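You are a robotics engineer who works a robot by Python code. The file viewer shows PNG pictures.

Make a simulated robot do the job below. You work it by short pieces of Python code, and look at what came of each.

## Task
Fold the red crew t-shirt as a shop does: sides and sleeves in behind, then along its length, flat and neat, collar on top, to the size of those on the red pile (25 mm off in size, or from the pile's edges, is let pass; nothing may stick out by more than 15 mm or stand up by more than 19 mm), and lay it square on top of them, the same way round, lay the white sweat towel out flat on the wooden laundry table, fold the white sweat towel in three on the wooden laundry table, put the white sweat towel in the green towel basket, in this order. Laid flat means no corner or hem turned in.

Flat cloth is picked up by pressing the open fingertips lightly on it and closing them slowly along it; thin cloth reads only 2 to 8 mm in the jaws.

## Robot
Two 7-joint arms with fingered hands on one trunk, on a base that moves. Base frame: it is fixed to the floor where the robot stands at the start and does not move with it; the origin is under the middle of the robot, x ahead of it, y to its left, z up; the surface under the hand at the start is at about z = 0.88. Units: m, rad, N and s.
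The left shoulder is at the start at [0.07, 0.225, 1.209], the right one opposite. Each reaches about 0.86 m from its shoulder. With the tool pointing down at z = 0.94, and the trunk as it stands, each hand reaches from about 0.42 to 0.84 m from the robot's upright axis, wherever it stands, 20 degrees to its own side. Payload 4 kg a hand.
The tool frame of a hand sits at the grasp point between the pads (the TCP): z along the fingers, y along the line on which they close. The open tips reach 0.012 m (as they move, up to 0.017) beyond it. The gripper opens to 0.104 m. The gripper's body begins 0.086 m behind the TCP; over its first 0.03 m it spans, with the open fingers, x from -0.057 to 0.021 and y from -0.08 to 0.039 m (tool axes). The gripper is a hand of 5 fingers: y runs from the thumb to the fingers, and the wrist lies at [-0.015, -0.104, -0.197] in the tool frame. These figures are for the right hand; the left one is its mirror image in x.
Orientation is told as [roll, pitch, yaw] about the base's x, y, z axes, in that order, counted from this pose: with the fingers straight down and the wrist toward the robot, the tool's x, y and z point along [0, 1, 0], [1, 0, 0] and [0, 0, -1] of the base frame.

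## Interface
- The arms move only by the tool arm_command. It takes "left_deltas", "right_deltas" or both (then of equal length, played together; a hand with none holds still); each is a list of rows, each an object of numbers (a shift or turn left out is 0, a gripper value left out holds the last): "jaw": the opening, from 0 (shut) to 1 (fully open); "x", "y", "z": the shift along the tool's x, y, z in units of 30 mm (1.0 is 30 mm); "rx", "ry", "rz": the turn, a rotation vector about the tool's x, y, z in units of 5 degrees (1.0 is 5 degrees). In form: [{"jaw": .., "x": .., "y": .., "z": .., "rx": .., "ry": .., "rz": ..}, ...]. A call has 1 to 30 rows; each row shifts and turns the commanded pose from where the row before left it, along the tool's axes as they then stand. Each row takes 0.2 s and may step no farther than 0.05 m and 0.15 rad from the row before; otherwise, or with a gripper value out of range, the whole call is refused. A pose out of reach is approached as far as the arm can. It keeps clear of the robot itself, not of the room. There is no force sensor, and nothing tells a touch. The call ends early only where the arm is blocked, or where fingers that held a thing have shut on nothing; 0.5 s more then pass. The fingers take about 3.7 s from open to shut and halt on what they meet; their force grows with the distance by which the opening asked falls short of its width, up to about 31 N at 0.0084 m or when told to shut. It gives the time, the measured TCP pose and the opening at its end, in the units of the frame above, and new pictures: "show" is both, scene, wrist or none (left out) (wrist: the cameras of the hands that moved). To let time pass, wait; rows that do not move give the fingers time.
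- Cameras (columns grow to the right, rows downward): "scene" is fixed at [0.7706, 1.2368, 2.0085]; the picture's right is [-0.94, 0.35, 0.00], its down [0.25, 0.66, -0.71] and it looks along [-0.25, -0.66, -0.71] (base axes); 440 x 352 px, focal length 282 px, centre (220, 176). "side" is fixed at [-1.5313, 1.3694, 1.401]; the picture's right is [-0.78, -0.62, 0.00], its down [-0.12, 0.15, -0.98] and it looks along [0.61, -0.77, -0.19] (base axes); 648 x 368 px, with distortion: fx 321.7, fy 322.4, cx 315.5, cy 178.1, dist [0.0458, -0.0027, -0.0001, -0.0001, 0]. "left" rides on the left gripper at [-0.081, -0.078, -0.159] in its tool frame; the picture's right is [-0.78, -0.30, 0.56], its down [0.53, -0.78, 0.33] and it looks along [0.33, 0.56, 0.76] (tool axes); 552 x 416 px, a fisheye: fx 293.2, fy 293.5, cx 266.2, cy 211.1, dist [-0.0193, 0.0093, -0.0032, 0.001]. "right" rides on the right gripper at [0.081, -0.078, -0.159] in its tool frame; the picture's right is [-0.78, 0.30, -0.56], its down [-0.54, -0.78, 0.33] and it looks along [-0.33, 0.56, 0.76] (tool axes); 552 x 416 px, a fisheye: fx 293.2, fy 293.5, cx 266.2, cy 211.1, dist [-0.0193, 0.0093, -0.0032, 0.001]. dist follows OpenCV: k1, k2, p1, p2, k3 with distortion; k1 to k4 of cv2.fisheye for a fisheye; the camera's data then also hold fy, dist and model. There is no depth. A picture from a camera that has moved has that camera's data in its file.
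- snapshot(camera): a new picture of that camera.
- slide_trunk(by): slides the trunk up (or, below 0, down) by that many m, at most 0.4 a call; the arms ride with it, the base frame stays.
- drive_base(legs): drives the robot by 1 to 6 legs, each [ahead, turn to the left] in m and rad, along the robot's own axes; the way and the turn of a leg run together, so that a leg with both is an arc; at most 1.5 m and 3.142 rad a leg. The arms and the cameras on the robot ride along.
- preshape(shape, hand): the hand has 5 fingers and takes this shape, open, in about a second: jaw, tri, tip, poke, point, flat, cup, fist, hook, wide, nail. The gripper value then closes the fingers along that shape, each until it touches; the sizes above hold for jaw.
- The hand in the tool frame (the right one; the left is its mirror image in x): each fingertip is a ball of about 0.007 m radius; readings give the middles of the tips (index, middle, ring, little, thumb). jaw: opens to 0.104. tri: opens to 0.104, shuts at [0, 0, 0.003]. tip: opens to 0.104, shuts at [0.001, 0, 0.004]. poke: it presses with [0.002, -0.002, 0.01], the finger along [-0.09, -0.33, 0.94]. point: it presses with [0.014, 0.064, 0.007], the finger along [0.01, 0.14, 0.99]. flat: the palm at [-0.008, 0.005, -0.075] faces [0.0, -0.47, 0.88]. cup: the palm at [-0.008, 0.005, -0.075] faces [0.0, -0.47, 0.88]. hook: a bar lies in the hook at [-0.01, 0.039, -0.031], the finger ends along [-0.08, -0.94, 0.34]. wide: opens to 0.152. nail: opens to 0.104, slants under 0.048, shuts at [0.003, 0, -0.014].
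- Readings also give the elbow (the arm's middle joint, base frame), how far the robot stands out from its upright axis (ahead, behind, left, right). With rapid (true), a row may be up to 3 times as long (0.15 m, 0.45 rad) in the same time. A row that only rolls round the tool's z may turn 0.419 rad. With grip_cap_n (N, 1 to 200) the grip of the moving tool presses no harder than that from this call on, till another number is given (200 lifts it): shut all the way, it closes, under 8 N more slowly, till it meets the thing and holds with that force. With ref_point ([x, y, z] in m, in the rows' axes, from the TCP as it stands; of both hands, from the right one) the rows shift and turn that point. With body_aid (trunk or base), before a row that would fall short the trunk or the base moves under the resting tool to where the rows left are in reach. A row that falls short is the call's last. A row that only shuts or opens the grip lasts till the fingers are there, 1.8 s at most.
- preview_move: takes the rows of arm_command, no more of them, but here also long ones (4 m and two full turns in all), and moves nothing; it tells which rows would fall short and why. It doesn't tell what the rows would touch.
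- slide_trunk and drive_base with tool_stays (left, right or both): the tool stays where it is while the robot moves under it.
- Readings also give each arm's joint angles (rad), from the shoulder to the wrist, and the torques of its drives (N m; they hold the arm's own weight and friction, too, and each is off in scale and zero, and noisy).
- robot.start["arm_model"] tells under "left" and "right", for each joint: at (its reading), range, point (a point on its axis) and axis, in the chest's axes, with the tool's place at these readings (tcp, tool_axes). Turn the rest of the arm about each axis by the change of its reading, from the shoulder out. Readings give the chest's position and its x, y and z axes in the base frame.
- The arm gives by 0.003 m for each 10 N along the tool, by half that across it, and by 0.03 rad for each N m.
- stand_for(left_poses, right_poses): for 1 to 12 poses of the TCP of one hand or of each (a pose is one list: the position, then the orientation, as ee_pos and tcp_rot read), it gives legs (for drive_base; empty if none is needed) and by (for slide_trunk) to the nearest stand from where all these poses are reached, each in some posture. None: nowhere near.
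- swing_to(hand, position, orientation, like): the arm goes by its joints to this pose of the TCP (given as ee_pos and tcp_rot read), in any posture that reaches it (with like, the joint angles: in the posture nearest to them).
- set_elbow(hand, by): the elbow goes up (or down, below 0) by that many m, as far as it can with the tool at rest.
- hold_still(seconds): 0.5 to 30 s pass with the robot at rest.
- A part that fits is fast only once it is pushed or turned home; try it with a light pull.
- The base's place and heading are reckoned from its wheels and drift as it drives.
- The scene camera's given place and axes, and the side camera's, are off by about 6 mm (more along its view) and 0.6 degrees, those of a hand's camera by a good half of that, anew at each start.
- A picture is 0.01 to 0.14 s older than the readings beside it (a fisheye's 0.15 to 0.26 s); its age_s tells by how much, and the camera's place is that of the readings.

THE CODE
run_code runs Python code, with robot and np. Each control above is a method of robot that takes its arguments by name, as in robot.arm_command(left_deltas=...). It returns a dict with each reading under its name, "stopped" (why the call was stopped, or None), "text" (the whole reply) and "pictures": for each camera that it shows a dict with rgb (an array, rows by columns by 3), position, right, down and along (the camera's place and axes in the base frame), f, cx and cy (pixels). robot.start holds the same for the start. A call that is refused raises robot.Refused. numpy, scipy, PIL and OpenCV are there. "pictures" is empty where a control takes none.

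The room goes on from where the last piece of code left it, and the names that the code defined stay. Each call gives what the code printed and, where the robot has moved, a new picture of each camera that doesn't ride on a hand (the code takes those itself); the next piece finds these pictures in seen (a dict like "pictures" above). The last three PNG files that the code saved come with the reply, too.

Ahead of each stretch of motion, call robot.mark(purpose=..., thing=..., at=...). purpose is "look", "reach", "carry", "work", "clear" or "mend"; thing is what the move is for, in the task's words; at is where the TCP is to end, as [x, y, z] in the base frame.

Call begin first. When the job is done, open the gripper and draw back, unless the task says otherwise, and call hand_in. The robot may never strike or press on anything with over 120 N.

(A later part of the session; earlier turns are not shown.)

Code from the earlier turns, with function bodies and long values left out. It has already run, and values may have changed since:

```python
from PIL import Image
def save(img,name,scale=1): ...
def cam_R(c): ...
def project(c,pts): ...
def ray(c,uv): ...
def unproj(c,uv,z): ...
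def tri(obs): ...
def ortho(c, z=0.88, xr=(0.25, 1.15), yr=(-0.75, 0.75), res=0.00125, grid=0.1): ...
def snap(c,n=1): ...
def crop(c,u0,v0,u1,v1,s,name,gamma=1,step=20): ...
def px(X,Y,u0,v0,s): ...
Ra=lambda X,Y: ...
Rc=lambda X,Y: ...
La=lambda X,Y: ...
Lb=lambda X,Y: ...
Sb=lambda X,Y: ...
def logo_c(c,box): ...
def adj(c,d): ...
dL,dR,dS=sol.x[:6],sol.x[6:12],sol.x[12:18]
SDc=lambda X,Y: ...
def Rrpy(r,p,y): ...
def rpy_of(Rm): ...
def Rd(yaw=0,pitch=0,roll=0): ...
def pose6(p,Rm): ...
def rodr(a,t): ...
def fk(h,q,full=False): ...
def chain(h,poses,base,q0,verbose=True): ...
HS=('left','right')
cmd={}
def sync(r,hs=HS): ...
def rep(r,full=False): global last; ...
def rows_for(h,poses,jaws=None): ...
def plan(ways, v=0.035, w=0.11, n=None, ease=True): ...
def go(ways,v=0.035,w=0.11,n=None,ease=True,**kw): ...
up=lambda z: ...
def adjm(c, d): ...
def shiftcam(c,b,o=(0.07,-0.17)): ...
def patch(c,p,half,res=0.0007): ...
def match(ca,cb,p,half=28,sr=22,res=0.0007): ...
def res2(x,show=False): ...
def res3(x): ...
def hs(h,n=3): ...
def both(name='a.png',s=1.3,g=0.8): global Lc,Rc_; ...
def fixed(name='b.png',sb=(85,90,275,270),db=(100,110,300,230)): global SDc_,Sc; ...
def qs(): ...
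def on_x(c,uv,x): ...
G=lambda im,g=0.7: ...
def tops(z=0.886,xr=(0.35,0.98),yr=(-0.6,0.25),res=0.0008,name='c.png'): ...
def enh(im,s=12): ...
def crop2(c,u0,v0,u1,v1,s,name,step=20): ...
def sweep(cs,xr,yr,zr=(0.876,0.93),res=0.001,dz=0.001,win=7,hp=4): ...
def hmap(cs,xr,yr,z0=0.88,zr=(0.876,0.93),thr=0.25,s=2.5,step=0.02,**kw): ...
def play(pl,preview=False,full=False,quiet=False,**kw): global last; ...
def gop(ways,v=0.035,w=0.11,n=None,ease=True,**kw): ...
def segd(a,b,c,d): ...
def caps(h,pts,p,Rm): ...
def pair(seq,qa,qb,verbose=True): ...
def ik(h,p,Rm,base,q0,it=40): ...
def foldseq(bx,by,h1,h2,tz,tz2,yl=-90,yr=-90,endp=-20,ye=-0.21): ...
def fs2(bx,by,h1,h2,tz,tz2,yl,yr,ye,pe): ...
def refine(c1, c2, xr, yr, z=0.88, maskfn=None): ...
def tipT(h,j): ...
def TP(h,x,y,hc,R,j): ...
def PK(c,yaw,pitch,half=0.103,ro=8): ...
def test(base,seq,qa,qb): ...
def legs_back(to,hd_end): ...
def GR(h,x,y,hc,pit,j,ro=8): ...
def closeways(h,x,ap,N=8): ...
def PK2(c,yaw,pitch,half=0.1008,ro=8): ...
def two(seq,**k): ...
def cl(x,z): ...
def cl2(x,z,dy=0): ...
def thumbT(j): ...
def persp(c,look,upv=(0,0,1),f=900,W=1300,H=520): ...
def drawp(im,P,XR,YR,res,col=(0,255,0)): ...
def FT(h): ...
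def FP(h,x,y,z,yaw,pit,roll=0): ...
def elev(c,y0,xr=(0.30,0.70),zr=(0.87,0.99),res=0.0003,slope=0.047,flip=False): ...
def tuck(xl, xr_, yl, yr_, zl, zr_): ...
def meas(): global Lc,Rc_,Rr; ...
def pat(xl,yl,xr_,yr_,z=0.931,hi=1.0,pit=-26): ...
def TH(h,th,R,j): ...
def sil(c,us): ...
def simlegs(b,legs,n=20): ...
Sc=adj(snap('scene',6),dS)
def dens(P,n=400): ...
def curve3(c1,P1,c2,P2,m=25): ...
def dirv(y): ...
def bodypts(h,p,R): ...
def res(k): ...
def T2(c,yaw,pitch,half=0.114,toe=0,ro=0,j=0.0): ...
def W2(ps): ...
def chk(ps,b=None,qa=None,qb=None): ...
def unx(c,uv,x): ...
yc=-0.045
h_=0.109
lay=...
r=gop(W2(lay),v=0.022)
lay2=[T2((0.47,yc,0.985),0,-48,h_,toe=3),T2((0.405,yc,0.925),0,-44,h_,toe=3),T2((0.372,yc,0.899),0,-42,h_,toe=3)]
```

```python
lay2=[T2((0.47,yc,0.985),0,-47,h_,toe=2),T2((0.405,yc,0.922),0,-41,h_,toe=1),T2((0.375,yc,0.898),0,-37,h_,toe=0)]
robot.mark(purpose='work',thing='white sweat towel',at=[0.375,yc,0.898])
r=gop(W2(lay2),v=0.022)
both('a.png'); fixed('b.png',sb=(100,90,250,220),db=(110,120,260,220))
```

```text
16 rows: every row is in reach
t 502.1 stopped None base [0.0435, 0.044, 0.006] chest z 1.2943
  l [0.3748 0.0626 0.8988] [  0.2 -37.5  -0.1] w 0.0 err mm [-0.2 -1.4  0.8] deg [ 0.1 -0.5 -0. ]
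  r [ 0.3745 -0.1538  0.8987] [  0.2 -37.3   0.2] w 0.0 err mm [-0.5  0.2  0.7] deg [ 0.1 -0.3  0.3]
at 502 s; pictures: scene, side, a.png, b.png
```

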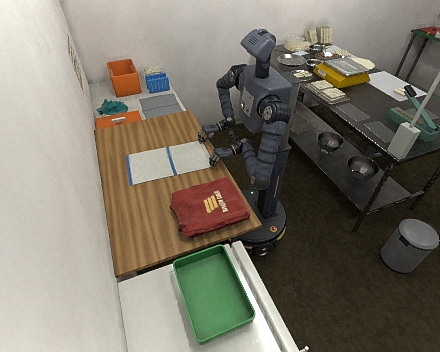

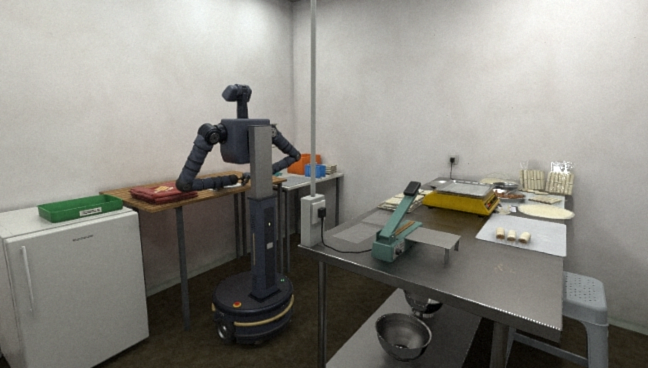

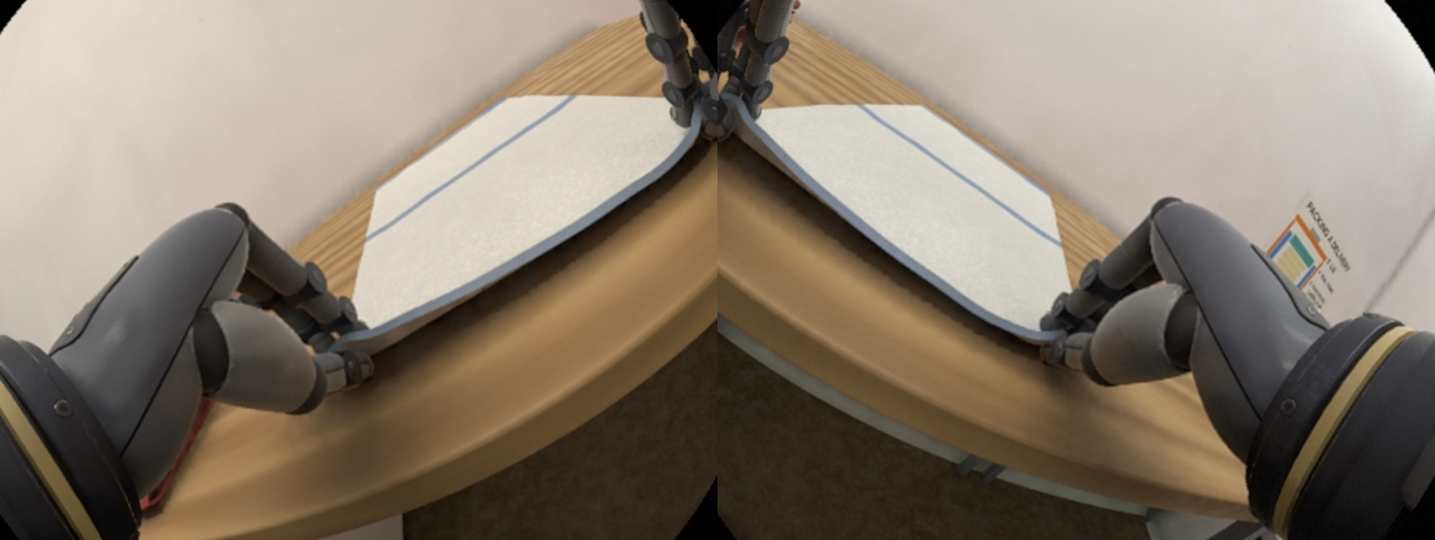

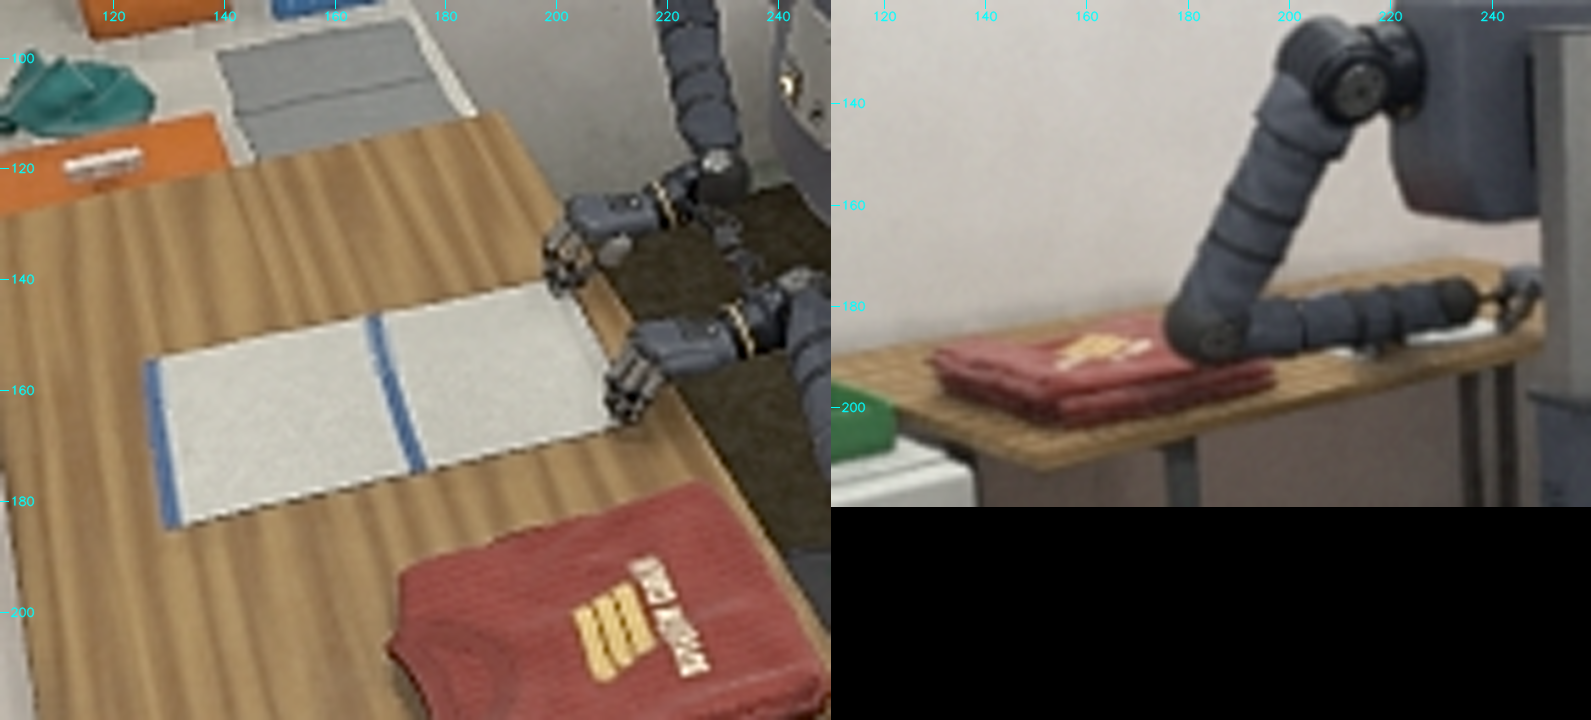

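```python
ways={}
for h in HS:
    p,R=cmd[h]; th=p+R@thumbT(0)
    ways[h]=[TH(h,th+[-0.002,0,0],R,0.4)]
robot.mark(purpose='clear',thing='white sweat towel',at=[0.35,yc,0.96])
r=go(ways,n=6,ease=False)
ways={}
for h in HS:
    p,R=cmd[h]; th=p+R@thumbT(0.4)
    ways[h]=[TH(h,th+[-0.032,0,0.001],Rd(0,-34,0),0.45),TH(h,th+[-0.04,0,0.03],Rd(0,-28,0),0.45),TH(h,th+[-0.03,0,0.065],Rd(0,-20,0),0.45)]
r=gop(ways,v=0.014,w=0.06,full=True)
both('a.png'); fixed('b.png',sb=(100,90,250,220),db=(110,120,260,220))
```

```text
t 504.5 stopped None base [0.0435, 0.044, 0.006] chest z 1.2942
  l [0.3903 0.0623 0.9095] [  0.3 -37.3  -0.1] w 0.041 err mm [ 0.7 -1.7 -1. ] deg [ 0.2 -0.3  0.1]
  r [ 0.3891 -0.1538  0.9109] [  0.2 -37.2   0.2] w 0.0417 err mm [-0.5  0.2  0.4] deg [ 0.1 -0.2  0.3]
9 rows: left hand would fall short: row 7, 8, 9 (row 7: the arm would meet the robot's body; short by 0.012 m and 0.052 rad; the last pose is in reach with the trunk moved by 0.05 m; with body_aid the robot looks for a place from which the rows are in reach)
right hand would fall short: row 6, 7, 8, 9 (row 6: joint 4 at its end (1 is at the shoulder); short by 0.008 m and 0.035 rad; the last pose is in reach with the trunk moved by 0.05 m; with body_aid the robot looks for a place from which the rows are in reach)
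Traceback (most recent call last):
  File "code169", line 12, in <module>
    r=gop(ways,v=0.014,w=0.06,full=True)
  File "code49", line 21, in gop
    if 'every row is in reach' not in pr['text']: raise RuntimeError('preview failed')
                                                  ^^^^^^^^^^^^^^^^^^^^^^^^^^^^^^^^^^^^
RuntimeError: preview failed
at 505 s; pictures: scene, side
```

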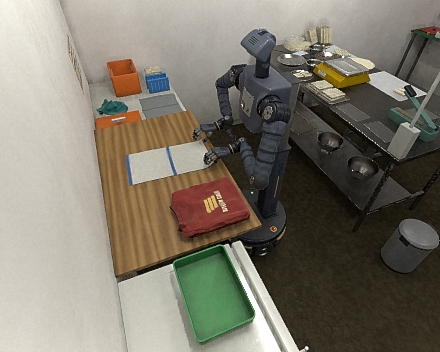

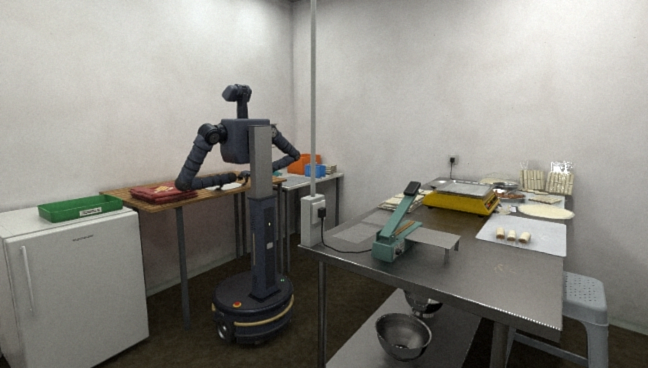

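```python
ways={}
for h in HS:
    p,R=cmd[h]; th=p+R@thumbT(0.4)
    ways[h]=[TH(h,th+[-0.034,0,0.001],Rd(0,-35,0),0.42)]
r=gop(ways,n=4)
r=robot.slide_trunk(by=0.07); sync(r); rep(r,True)
both('a.png'); fixed('b.png',sb=(100,90,250,220),db=(110,120,260,220))
```

```text
4 rows: every row is in reach
t 505.7 stopped None base [0.0435, 0.044, 0.006] chest z 1.2943
  l [0.3567 0.062  0.9103] [  0.4 -35.1  -0.2] w 0.0425 err mm [-0.4 -2.  -1. ] deg [ 0.3 -0.1  0. ]
  r [ 0.356  -0.1538  0.9119] [ -0.1 -35.2   0.3] w 0.0437 err mm [-1.1  0.2  0.6] deg [-0.1 -0.2  0.2]
t 507.1 stopped None base [0.0435, 0.044, 0.006] chest z 1.364
  l [0.3575 0.062  0.9798] [  0.4 -35.1  -0.3] w 0.0425 err mm [0. 0. 0.] deg [0. 0. 0.]
     q [0.265, 0.429, -1.676, 2.138, -1.047, -1.719, 1.494] tq [4.09, -0.16, 2.36, 6.45, -1.31, -0.07, -0.12]
     tips [[-0.0063, 0.0274, 0.0045], [0.0115, 0.0287, 0.0032], [0.0272, 0.0294, -0.0004], [0.0428, 0.0306, -0.0121], [0.0004, -0.0292, 0.0028]]
  r [ 0.3565 -0.1542  0.9809] [ -0.1 -35.2   0.3] w 0.0437 err mm [0. 0. 0.] deg [0. 0. 0.]
     q [-0.016, 1.049, -1.384, 2.344, -1.148, -1.365, 1.785] tq [2.32, 6.92, 2.76, 5.54, -0.99, -0.32, -0.07]
     tips [[0.0061, 0.0287, 0.0033], [-0.0105, 0.0293, 0.0039], [-0.0281, 0.029, -0.0006], [-0.0419, 0.0319, -0.0119], [0.0, -0.0294, 0.0028]]
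at 507 s; pictures: scene, side, a.png, b.png
```

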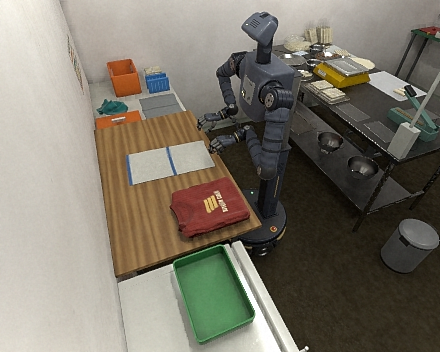

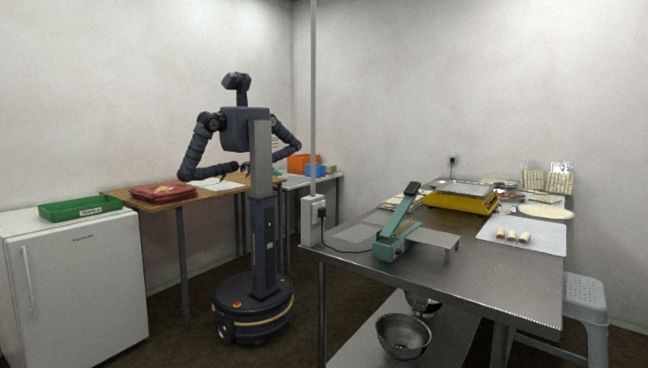

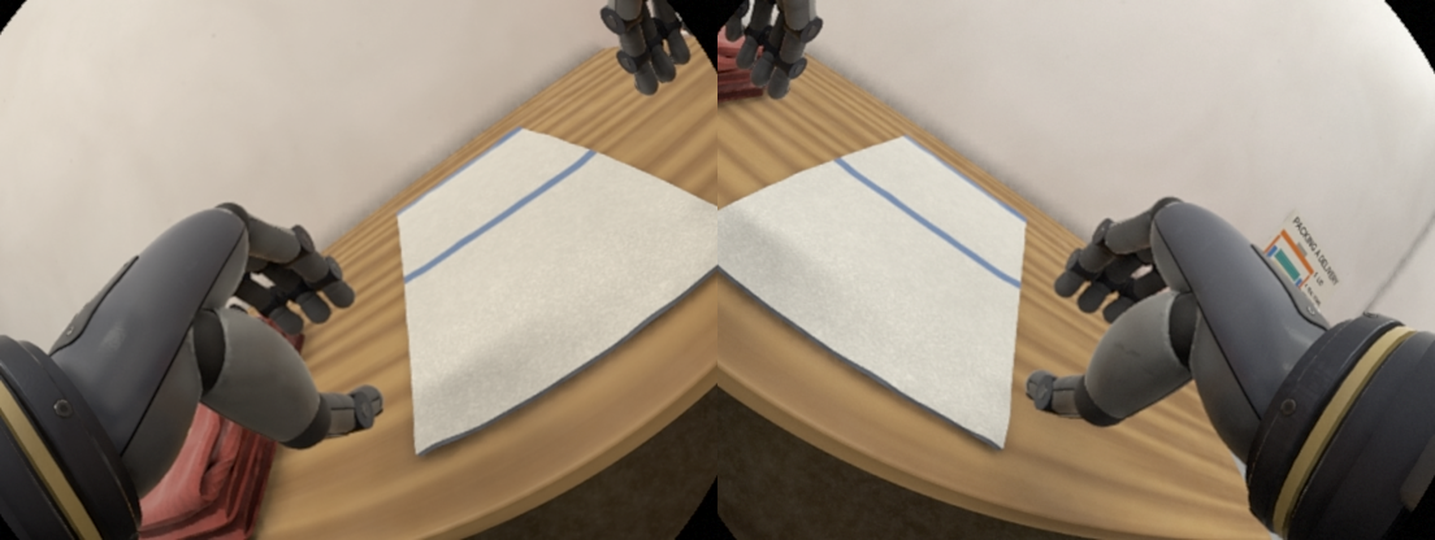

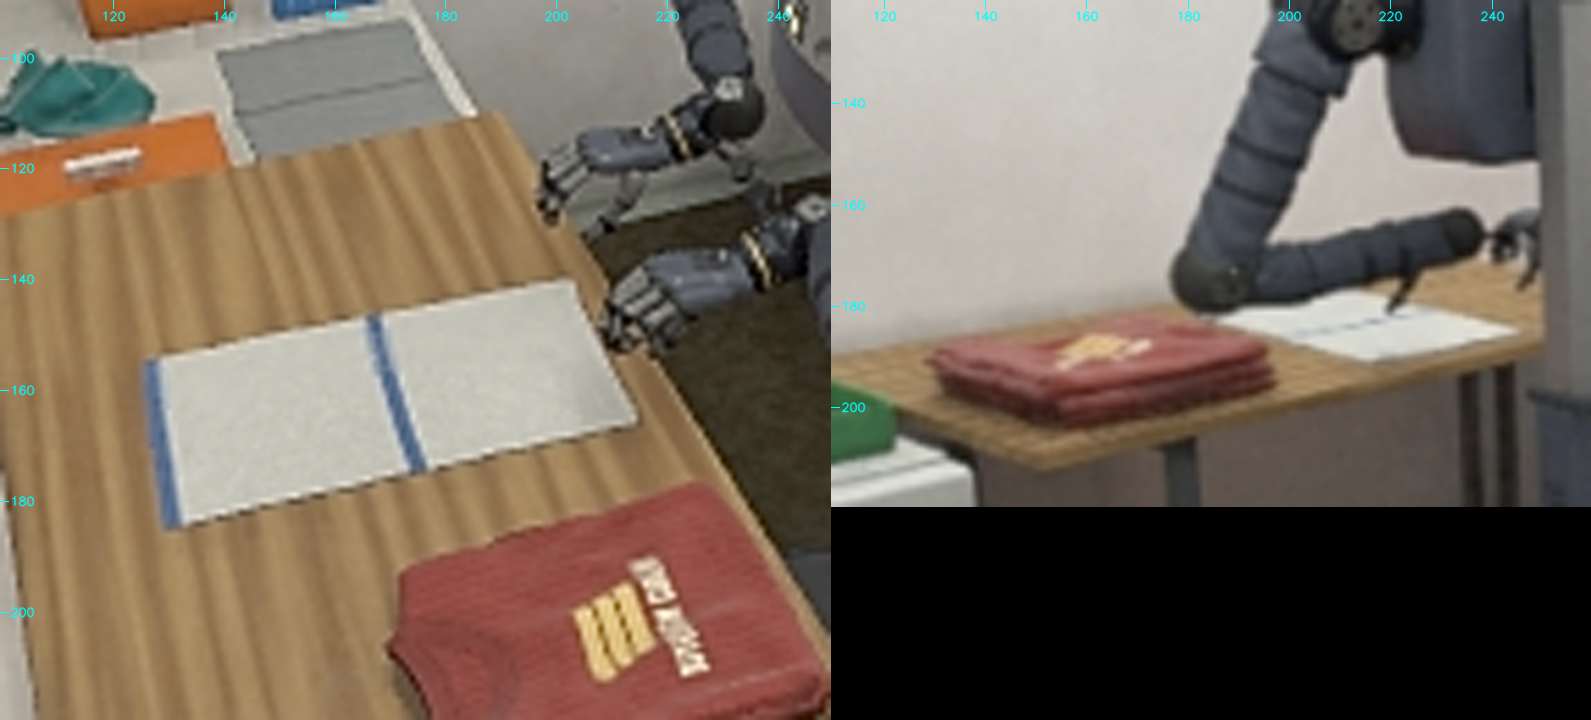

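```python
Lc,Rc_=hs('left',6),hs('right',6)
crop(Lc,290,80,552,365,3.6,'a.png',1.0); crop(Rc_,0,80,262,365,3.6,'b.png',1.0)
tops(0.885,(0.28,0.92),(-0.26,0.2),0.0007)
```

```text
at 507 s; pictures: a.png, b.png, c.png
```

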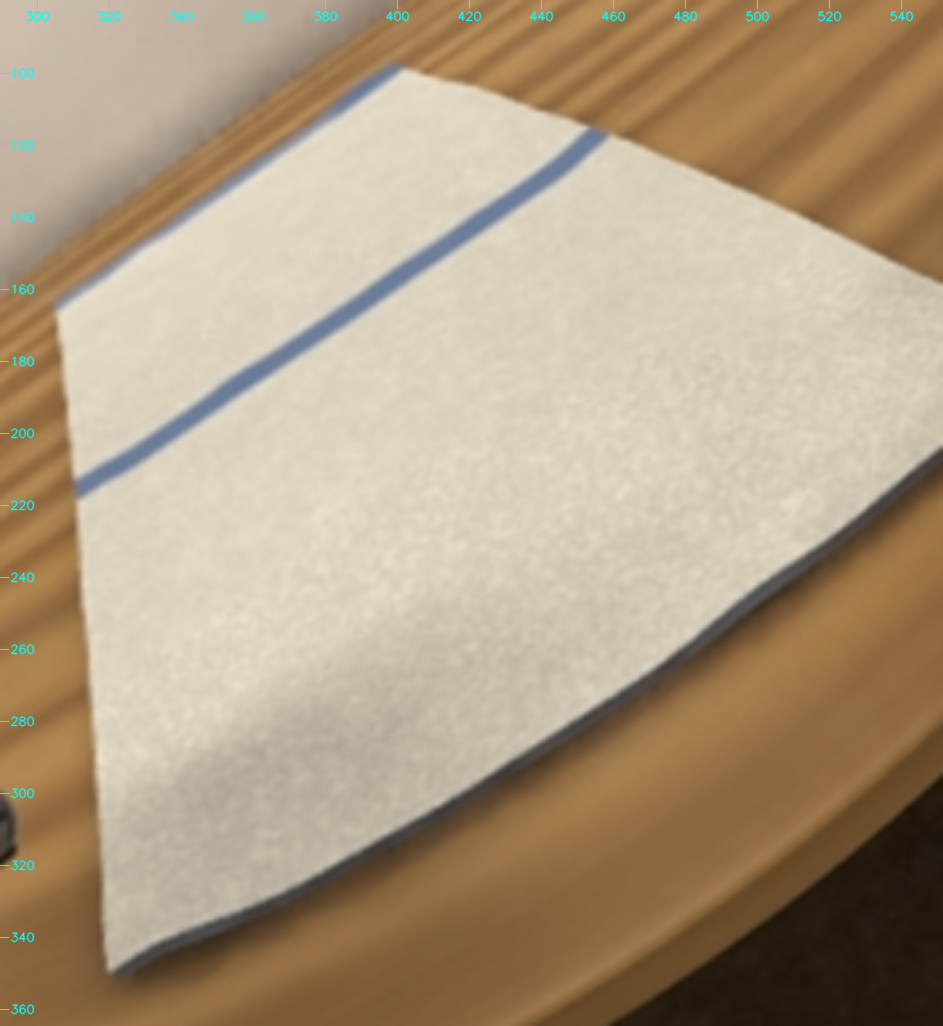

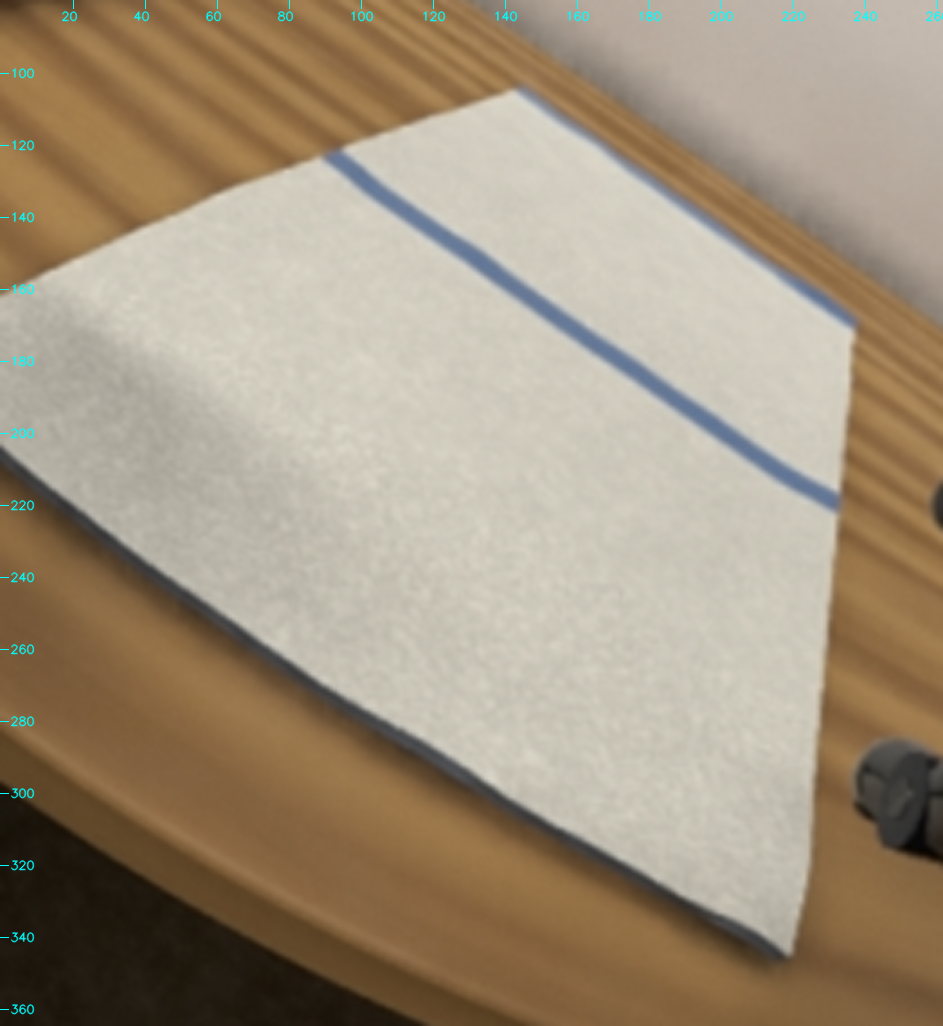

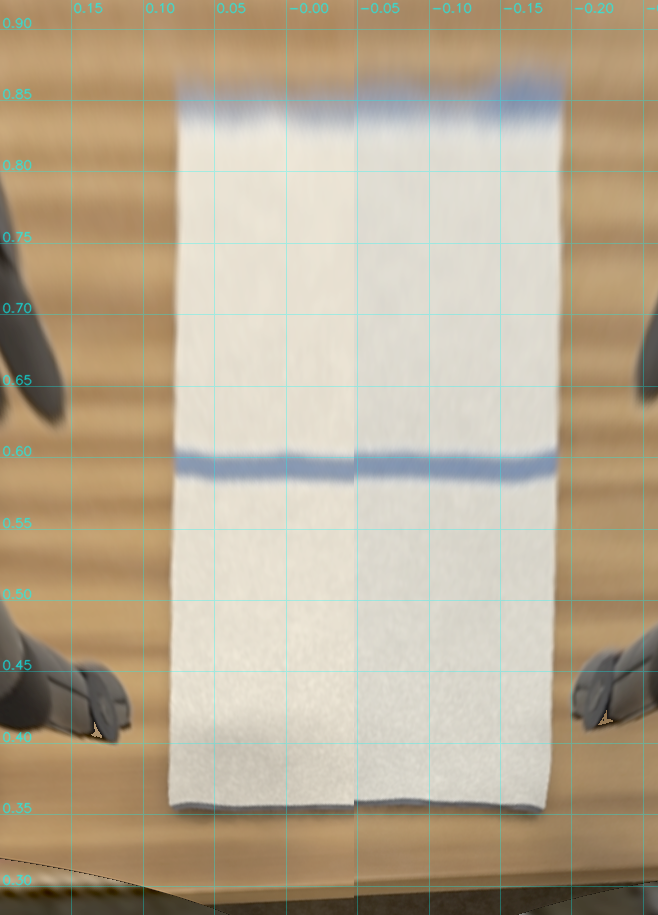

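```python
Sc=adj(snap('scene',8),dS)
for nm,c,uv in [('NL',Lc,(319.7,349.5)),('NR',Rc_,(219.5,345))]: print(nm,[unproj(c,uv,z).round(4) for z in (0.884,0.889)])
for nm,a,b in [('SL',(311,215.5),(90.5,122.5)),('SR',(456,115.5),(232.7,220)),('FL',(305.3,164.3),(144,103.8)),('FR',(399,97.3),(237.3,169))]: print(nm,tri([(Lc,a),(Rc_,b)]),unproj(Lc,a,0.884).round(3),unproj(Rc_,b,0.884).round(3))
save(ortho(Sc,0.884,(0.28,0.92),(-0.26,0.2),0.0007,0.05),'a.png')
yN=-0.0505; hN=0.111
def TT(x,z,pit,j,y=yN,half=hN): return tuple(TH(h,[x,y+s*half,z],Rd(0,pit,0),j) for h,s in (('left',1),('right',-1)))
ps=[TT(0.345,0.91,-10,0.3),TT(0.345,0.887,-7,0.3),TT(0.352,0.887,-14,0.0)]
fold=[T2((0.385,yN,0.95),0,-14,hN),T2((0.45,yN,1.0),0,-5,hN),T2((0.54,yN,1.005),0,8,hN),T2((0.62,yN,0.96),0,20,hN),T2((0.655,yN,0.905),0,28,hN)]
chk(ps+fold); pr=go(W2(ps+fold),v=0.045,w=0.14,preview=True)
```

```text
NL [array([[0.3575, 0.0822, 0.884 ]]), array([[0.3532, 0.0793, 0.889 ]])]
NR [array([[ 0.3555, -0.1818,  0.884 ]]), array([[ 0.351 , -0.1788,  0.889 ]])]
SL (array([0.59024703, 0.07563277, 0.88772687]), [array([0., 0.]), array([ 0., -0.])]) [[0.599 0.078 0.884]] [[0.599 0.079 0.884]]
SR (array([ 0.58294548, -0.1861876 ,  0.89010846]), [array([-0.1, -0.2]), array([-0.2,  0.2])]) [[ 0.595 -0.192  0.884]] [[ 0.598 -0.19   0.884]]
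FL (array([0.82789611, 0.0709443 , 0.89142827]), [array([-0.2, -0.2]), array([-0.2,  0.2])]) [[0.853 0.075 0.884]] [[0.858 0.078 0.884]]
FR (array([ 0.82961509, -0.1888209 ,  0.89166569]), [array([-0.1, -0.2]), array([-0.1,  0.2])]) [[ 0.856 -0.196  0.884]] [[ 0.86  -0.194  0.884]]
[ 0.368 -0.05   0.916] L [-0.11  0.29 -1.06  2.1  -0.67 -1.39  1.07] 0.000 [0.09 0.35 1.04] R [ 0.05  1.05 -1.17  2.31 -0.45 -1.18  1.54] 0.000 [ 0.13 -0.46  1.18]
[ 0.368 -0.05   0.892] L [-0.19  0.23 -0.94  2.03 -0.65 -1.29  0.99] 0.000 [0.06 0.33 1.04] R [-0.    1.   -1.09  2.24 -0.39 -1.13  1.48] 0.000 [ 0.13 -0.45  1.17]
[ 0.359 -0.05   0.891] L [-0.24  0.26 -1.    2.01 -0.84 -1.21  1.12] 0.000 [0.04 0.34 1.05] R [-0.13  0.98 -1.06  2.22 -0.65 -1.1   1.58] 0.000 [ 0.1  -0.45  1.17]
[ 0.385 -0.05   0.95 ] L [-0.22  0.18 -0.92  2.16 -0.76 -1.3   0.89] 0.000 [0.05 0.31 1.04] R [-0.1   1.02 -0.95  2.38 -0.46 -1.17  1.43] 0.000 [ 0.11 -0.45  1.18]
[ 0.45 -0.05  1.  ] L [ 0.02  0.02 -0.75  2.15 -0.45 -1.57  0.62] 0.000 [0.13 0.26 1.03] R [ 0.3   1.01 -0.91  2.37  0.14 -1.32  1.2 ] 0.000 [ 0.18 -0.45  1.19]
[ 0.54  -0.05   1.005] L [ 0.74  0.28 -1.06  1.8   0.34 -1.66  1.08] 0.000 [0.34 0.35 1.13] R [ 0.83  0.91 -1.16  2.    0.66 -1.31  1.06] 0.000 [ 0.28 -0.43  1.22]
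[ 0.62 -0.05  0.96] L [ 1.08  0.21 -1.36  1.23  0.83 -1.34  1.01] 0.000 [0.4  0.32 1.21] R [ 1.04  0.67 -1.31  1.44  0.96 -1.22  0.79] 0.000 [ 0.35 -0.37  1.23]
[ 0.655 -0.05   0.905] L [ 1.12 -0.03 -1.43  0.6   1.08 -1.16  0.69] 0.000 [0.41 0.24 1.22] R [ 1.06  0.44 -1.33  0.93  1.11 -1.17  0.52] 0.000 [ 0.39 -0.3   1.22]
20 rows: every row is in reach
at 507 s; pictures: scene, side, a.png
```

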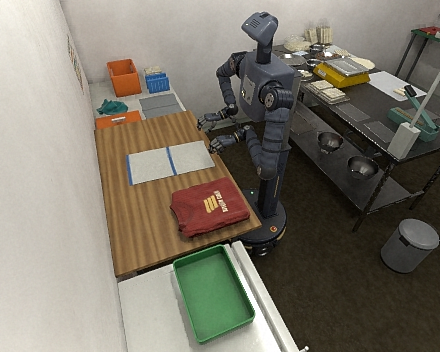

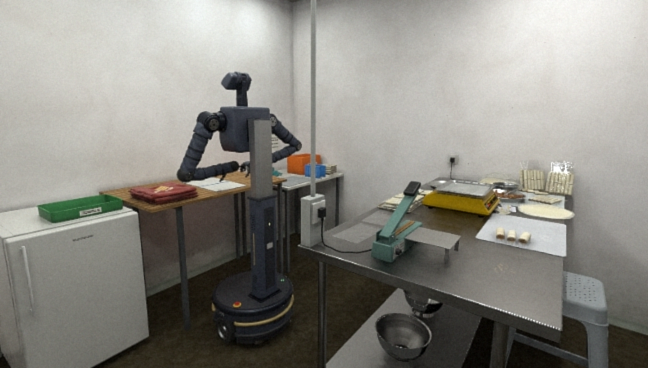

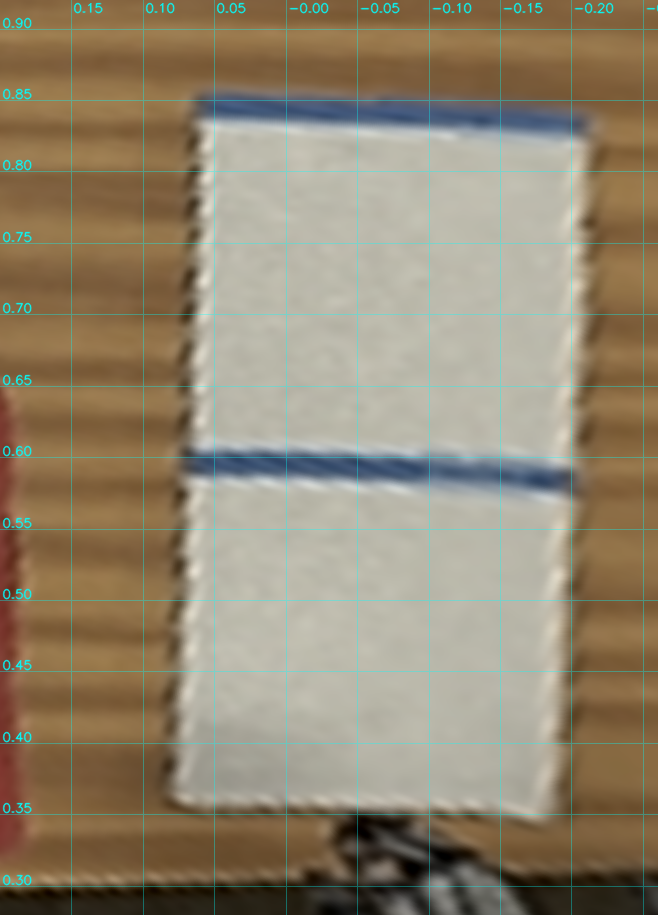

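```python
yN=-0.0495; hN=0.109
ps=[TT(0.341,0.912,-12,0.3,yN,hN),TT(0.342,0.8865,-8,0.3,yN,hN)]
robot.mark(purpose='reach',thing='white sweat towel',at=ps[-1][1][0].round(3).tolist())
r=gop(W2(ps),v=0.018,w=0.09,full=True)
both('a.png')
```

```text
9 rows: every row is in reach
t 509.4 stopped None base [0.0435, 0.044, 0.006] chest z 1.3648
  l [0.3642 0.059  0.8944] [-0.5 -8.1  0.3] w 0.032 err mm [-0.9 -0.5  2.6] deg [-0.5 -0.1  0.2]
     q [0.269, 0.422, -1.442, 2.046, -0.459, -1.557, 1.449] tq [3.92, 1.19, 2.44, 4.82, -0.35, 0.09, -0.09]
     tips [[-0.0063, 0.0216, 0.0037], [0.0103, 0.0237, 0.0037], [0.0275, 0.0235, 0.0003], [0.0431, 0.0251, -0.0121], [0.0, -0.0212, 0.0019]]
  r [ 0.3638 -0.1574  0.8948] [ 0.4 -7.7 -0.3] w 0.0328 err mm [-1.3  1.1  3. ] deg [ 0.4  0.3 -0.2]
     q [0.14, 1.012, -1.278, 2.246, -0.415, -1.183, 1.581] tq [3.47, 6.51, 2.91, 3.38, -0.24, 0.09, -0.07]
     tips [[0.0061, 0.0231, 0.0034], [-0.0114, 0.0233, 0.0043], [-0.0282, 0.0241, -0.0002], [-0.0433, 0.025, -0.0119], [-0.0007, -0.0226, 0.002]]
at 509 s; pictures: scene, side, a.png
```

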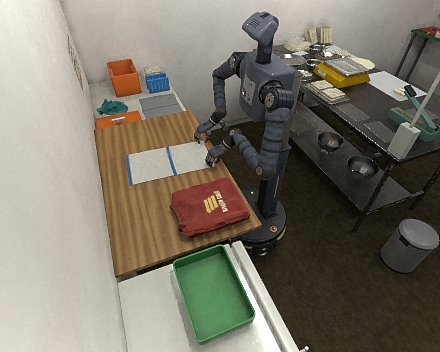

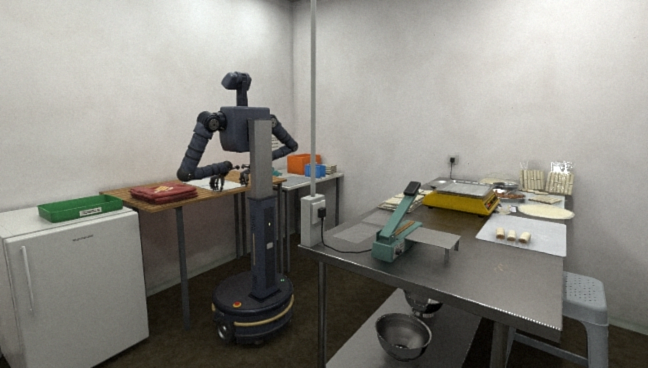

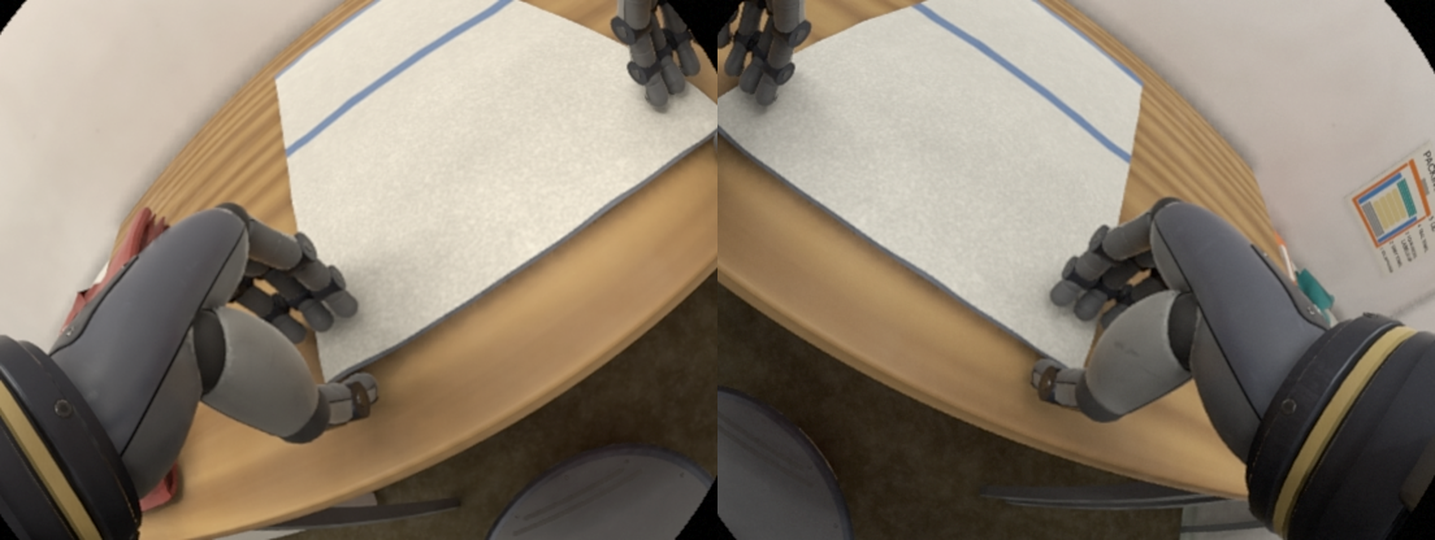

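```python
ps=[TT(0.352,0.8880,-16,0.0,yN,hN)]
r=go(W2(ps),n=8,ease=False,grip_cap_n=12,full=True)
Lc,Rc_=hs('left',4),hs('right',4)
save(Lc['rgb'],'a.png',2); save(Rc_['rgb'],'b.png',2)
```

```text
t 511.5 stopped None base [0.0435, 0.044, 0.006] chest z 1.3638
  l [0.3588 0.0596 0.8929] [ -0.2 -16.1   0.1] w 0.0086 err mm [-0.3  0.1  0.8] deg [-0.2 -0.1  0.1]
     q [0.244, 0.429, -1.529, 2.016, -0.665, -1.557, 1.531] tq [4.25, -0.5, 2.49, 5.86, -0.83, -0.11, -0.1]
     tips [[-0.0051, 0.0104, 0.0043], [0.0114, 0.0106, 0.0028], [0.0275, 0.0066, 0.0017], [0.0427, 0.0078, -0.0129], [-0.0009, -0.0048, 0.0013]]
  r [ 0.359  -0.1584  0.8928] [  0.2 -15.8  -0.1] w 0.007 err mm [-0.1  0.1  0.7] deg [ 0.2  0.2 -0.1]
     q [0.073, 1.004, -1.325, 2.213, -0.689, -1.197, 1.707] tq [3.38, 7.07, 3.28, 5.12, -0.67, -0.02, 0.04]
     tips [[0.0049, 0.0075, 0.0032], [-0.0105, 0.0106, 0.0041], [-0.0283, 0.0059, 0.0001], [-0.0428, 0.0082, -0.0122], [0.0008, -0.0015, -0.0003]]
at 512 s; pictures: scene, side, a.png, b.png
```

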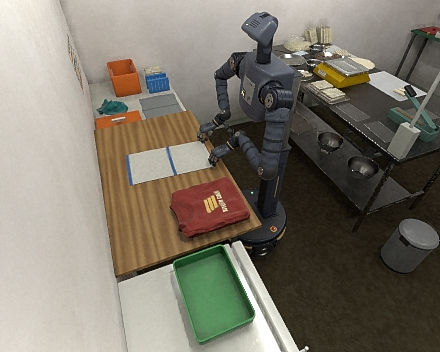

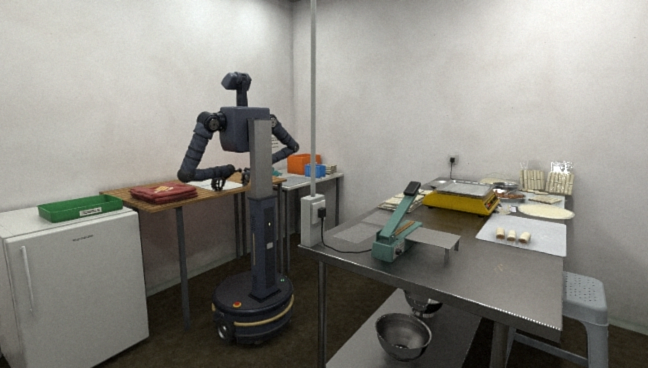

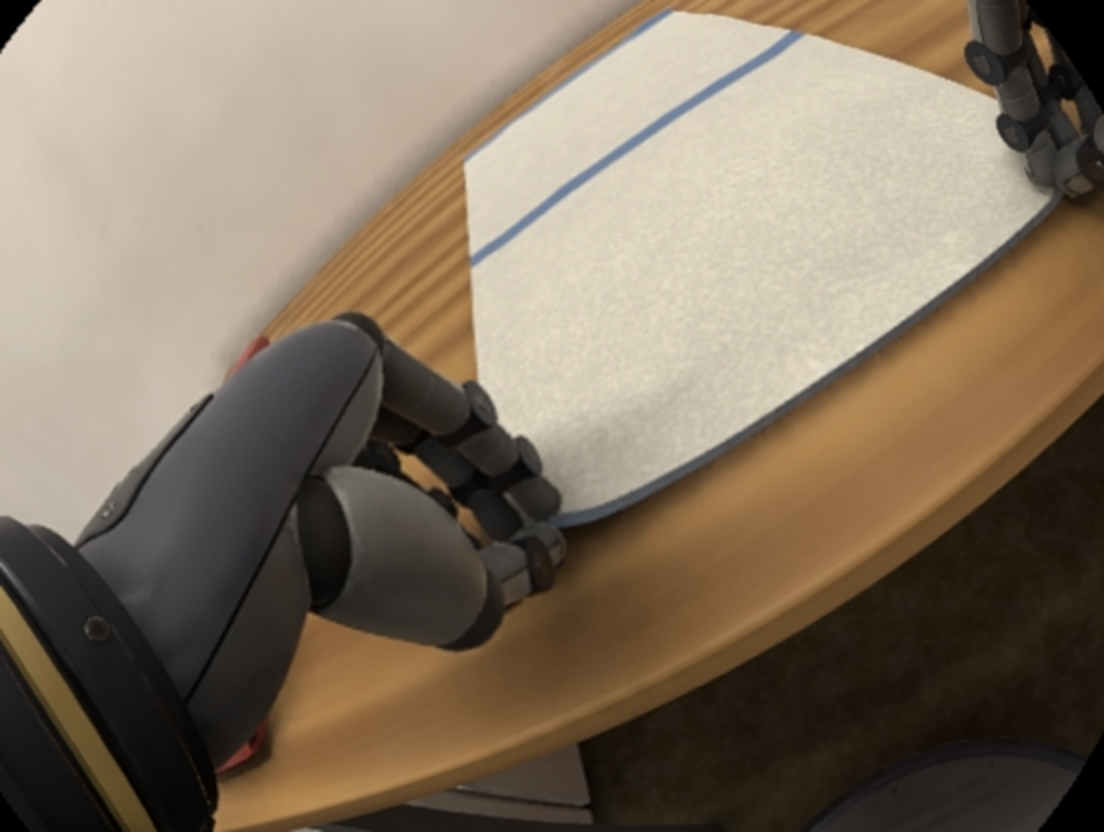

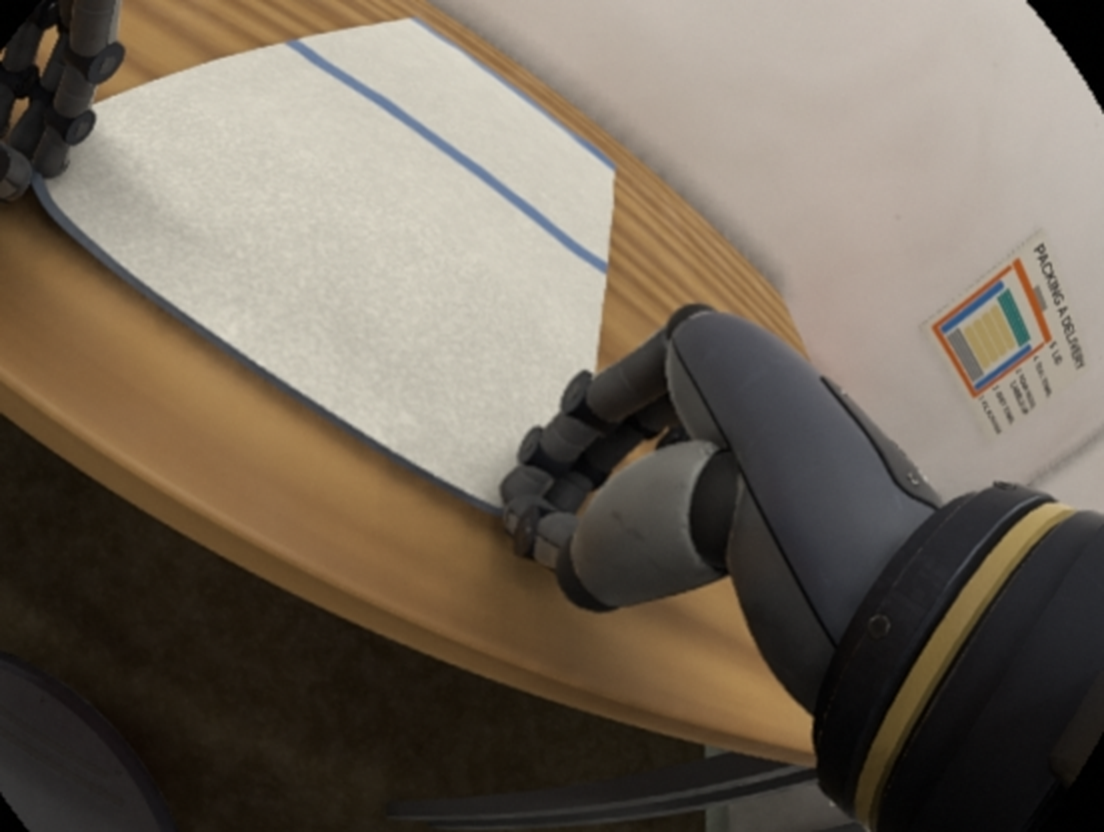

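```python
crop(Lc,215,205,335,305,6,'a.png',0.7); a=np.array(Image.open('a.png')); crop(Rc_,205,195,325,295,6,'a.png',0.7); b=np.array(Image.open('a.png')); save(np.hstack([a,b]),'a.png')
crop(Lc,462,30,552,130,7,'b.png',0.7); a=np.array(Image.open('b.png')); crop(Rc_,0,30,90,130,7,'b.png',0.7); b=np.array(Image.open('b.png')); save(np.hstack([a,b]),'b.png')
tops(0.887,(0.28,0.92),(-0.26,0.2),0.0007)
```

```text
at 512 s; pictures: a.png, b.png, c.png
```

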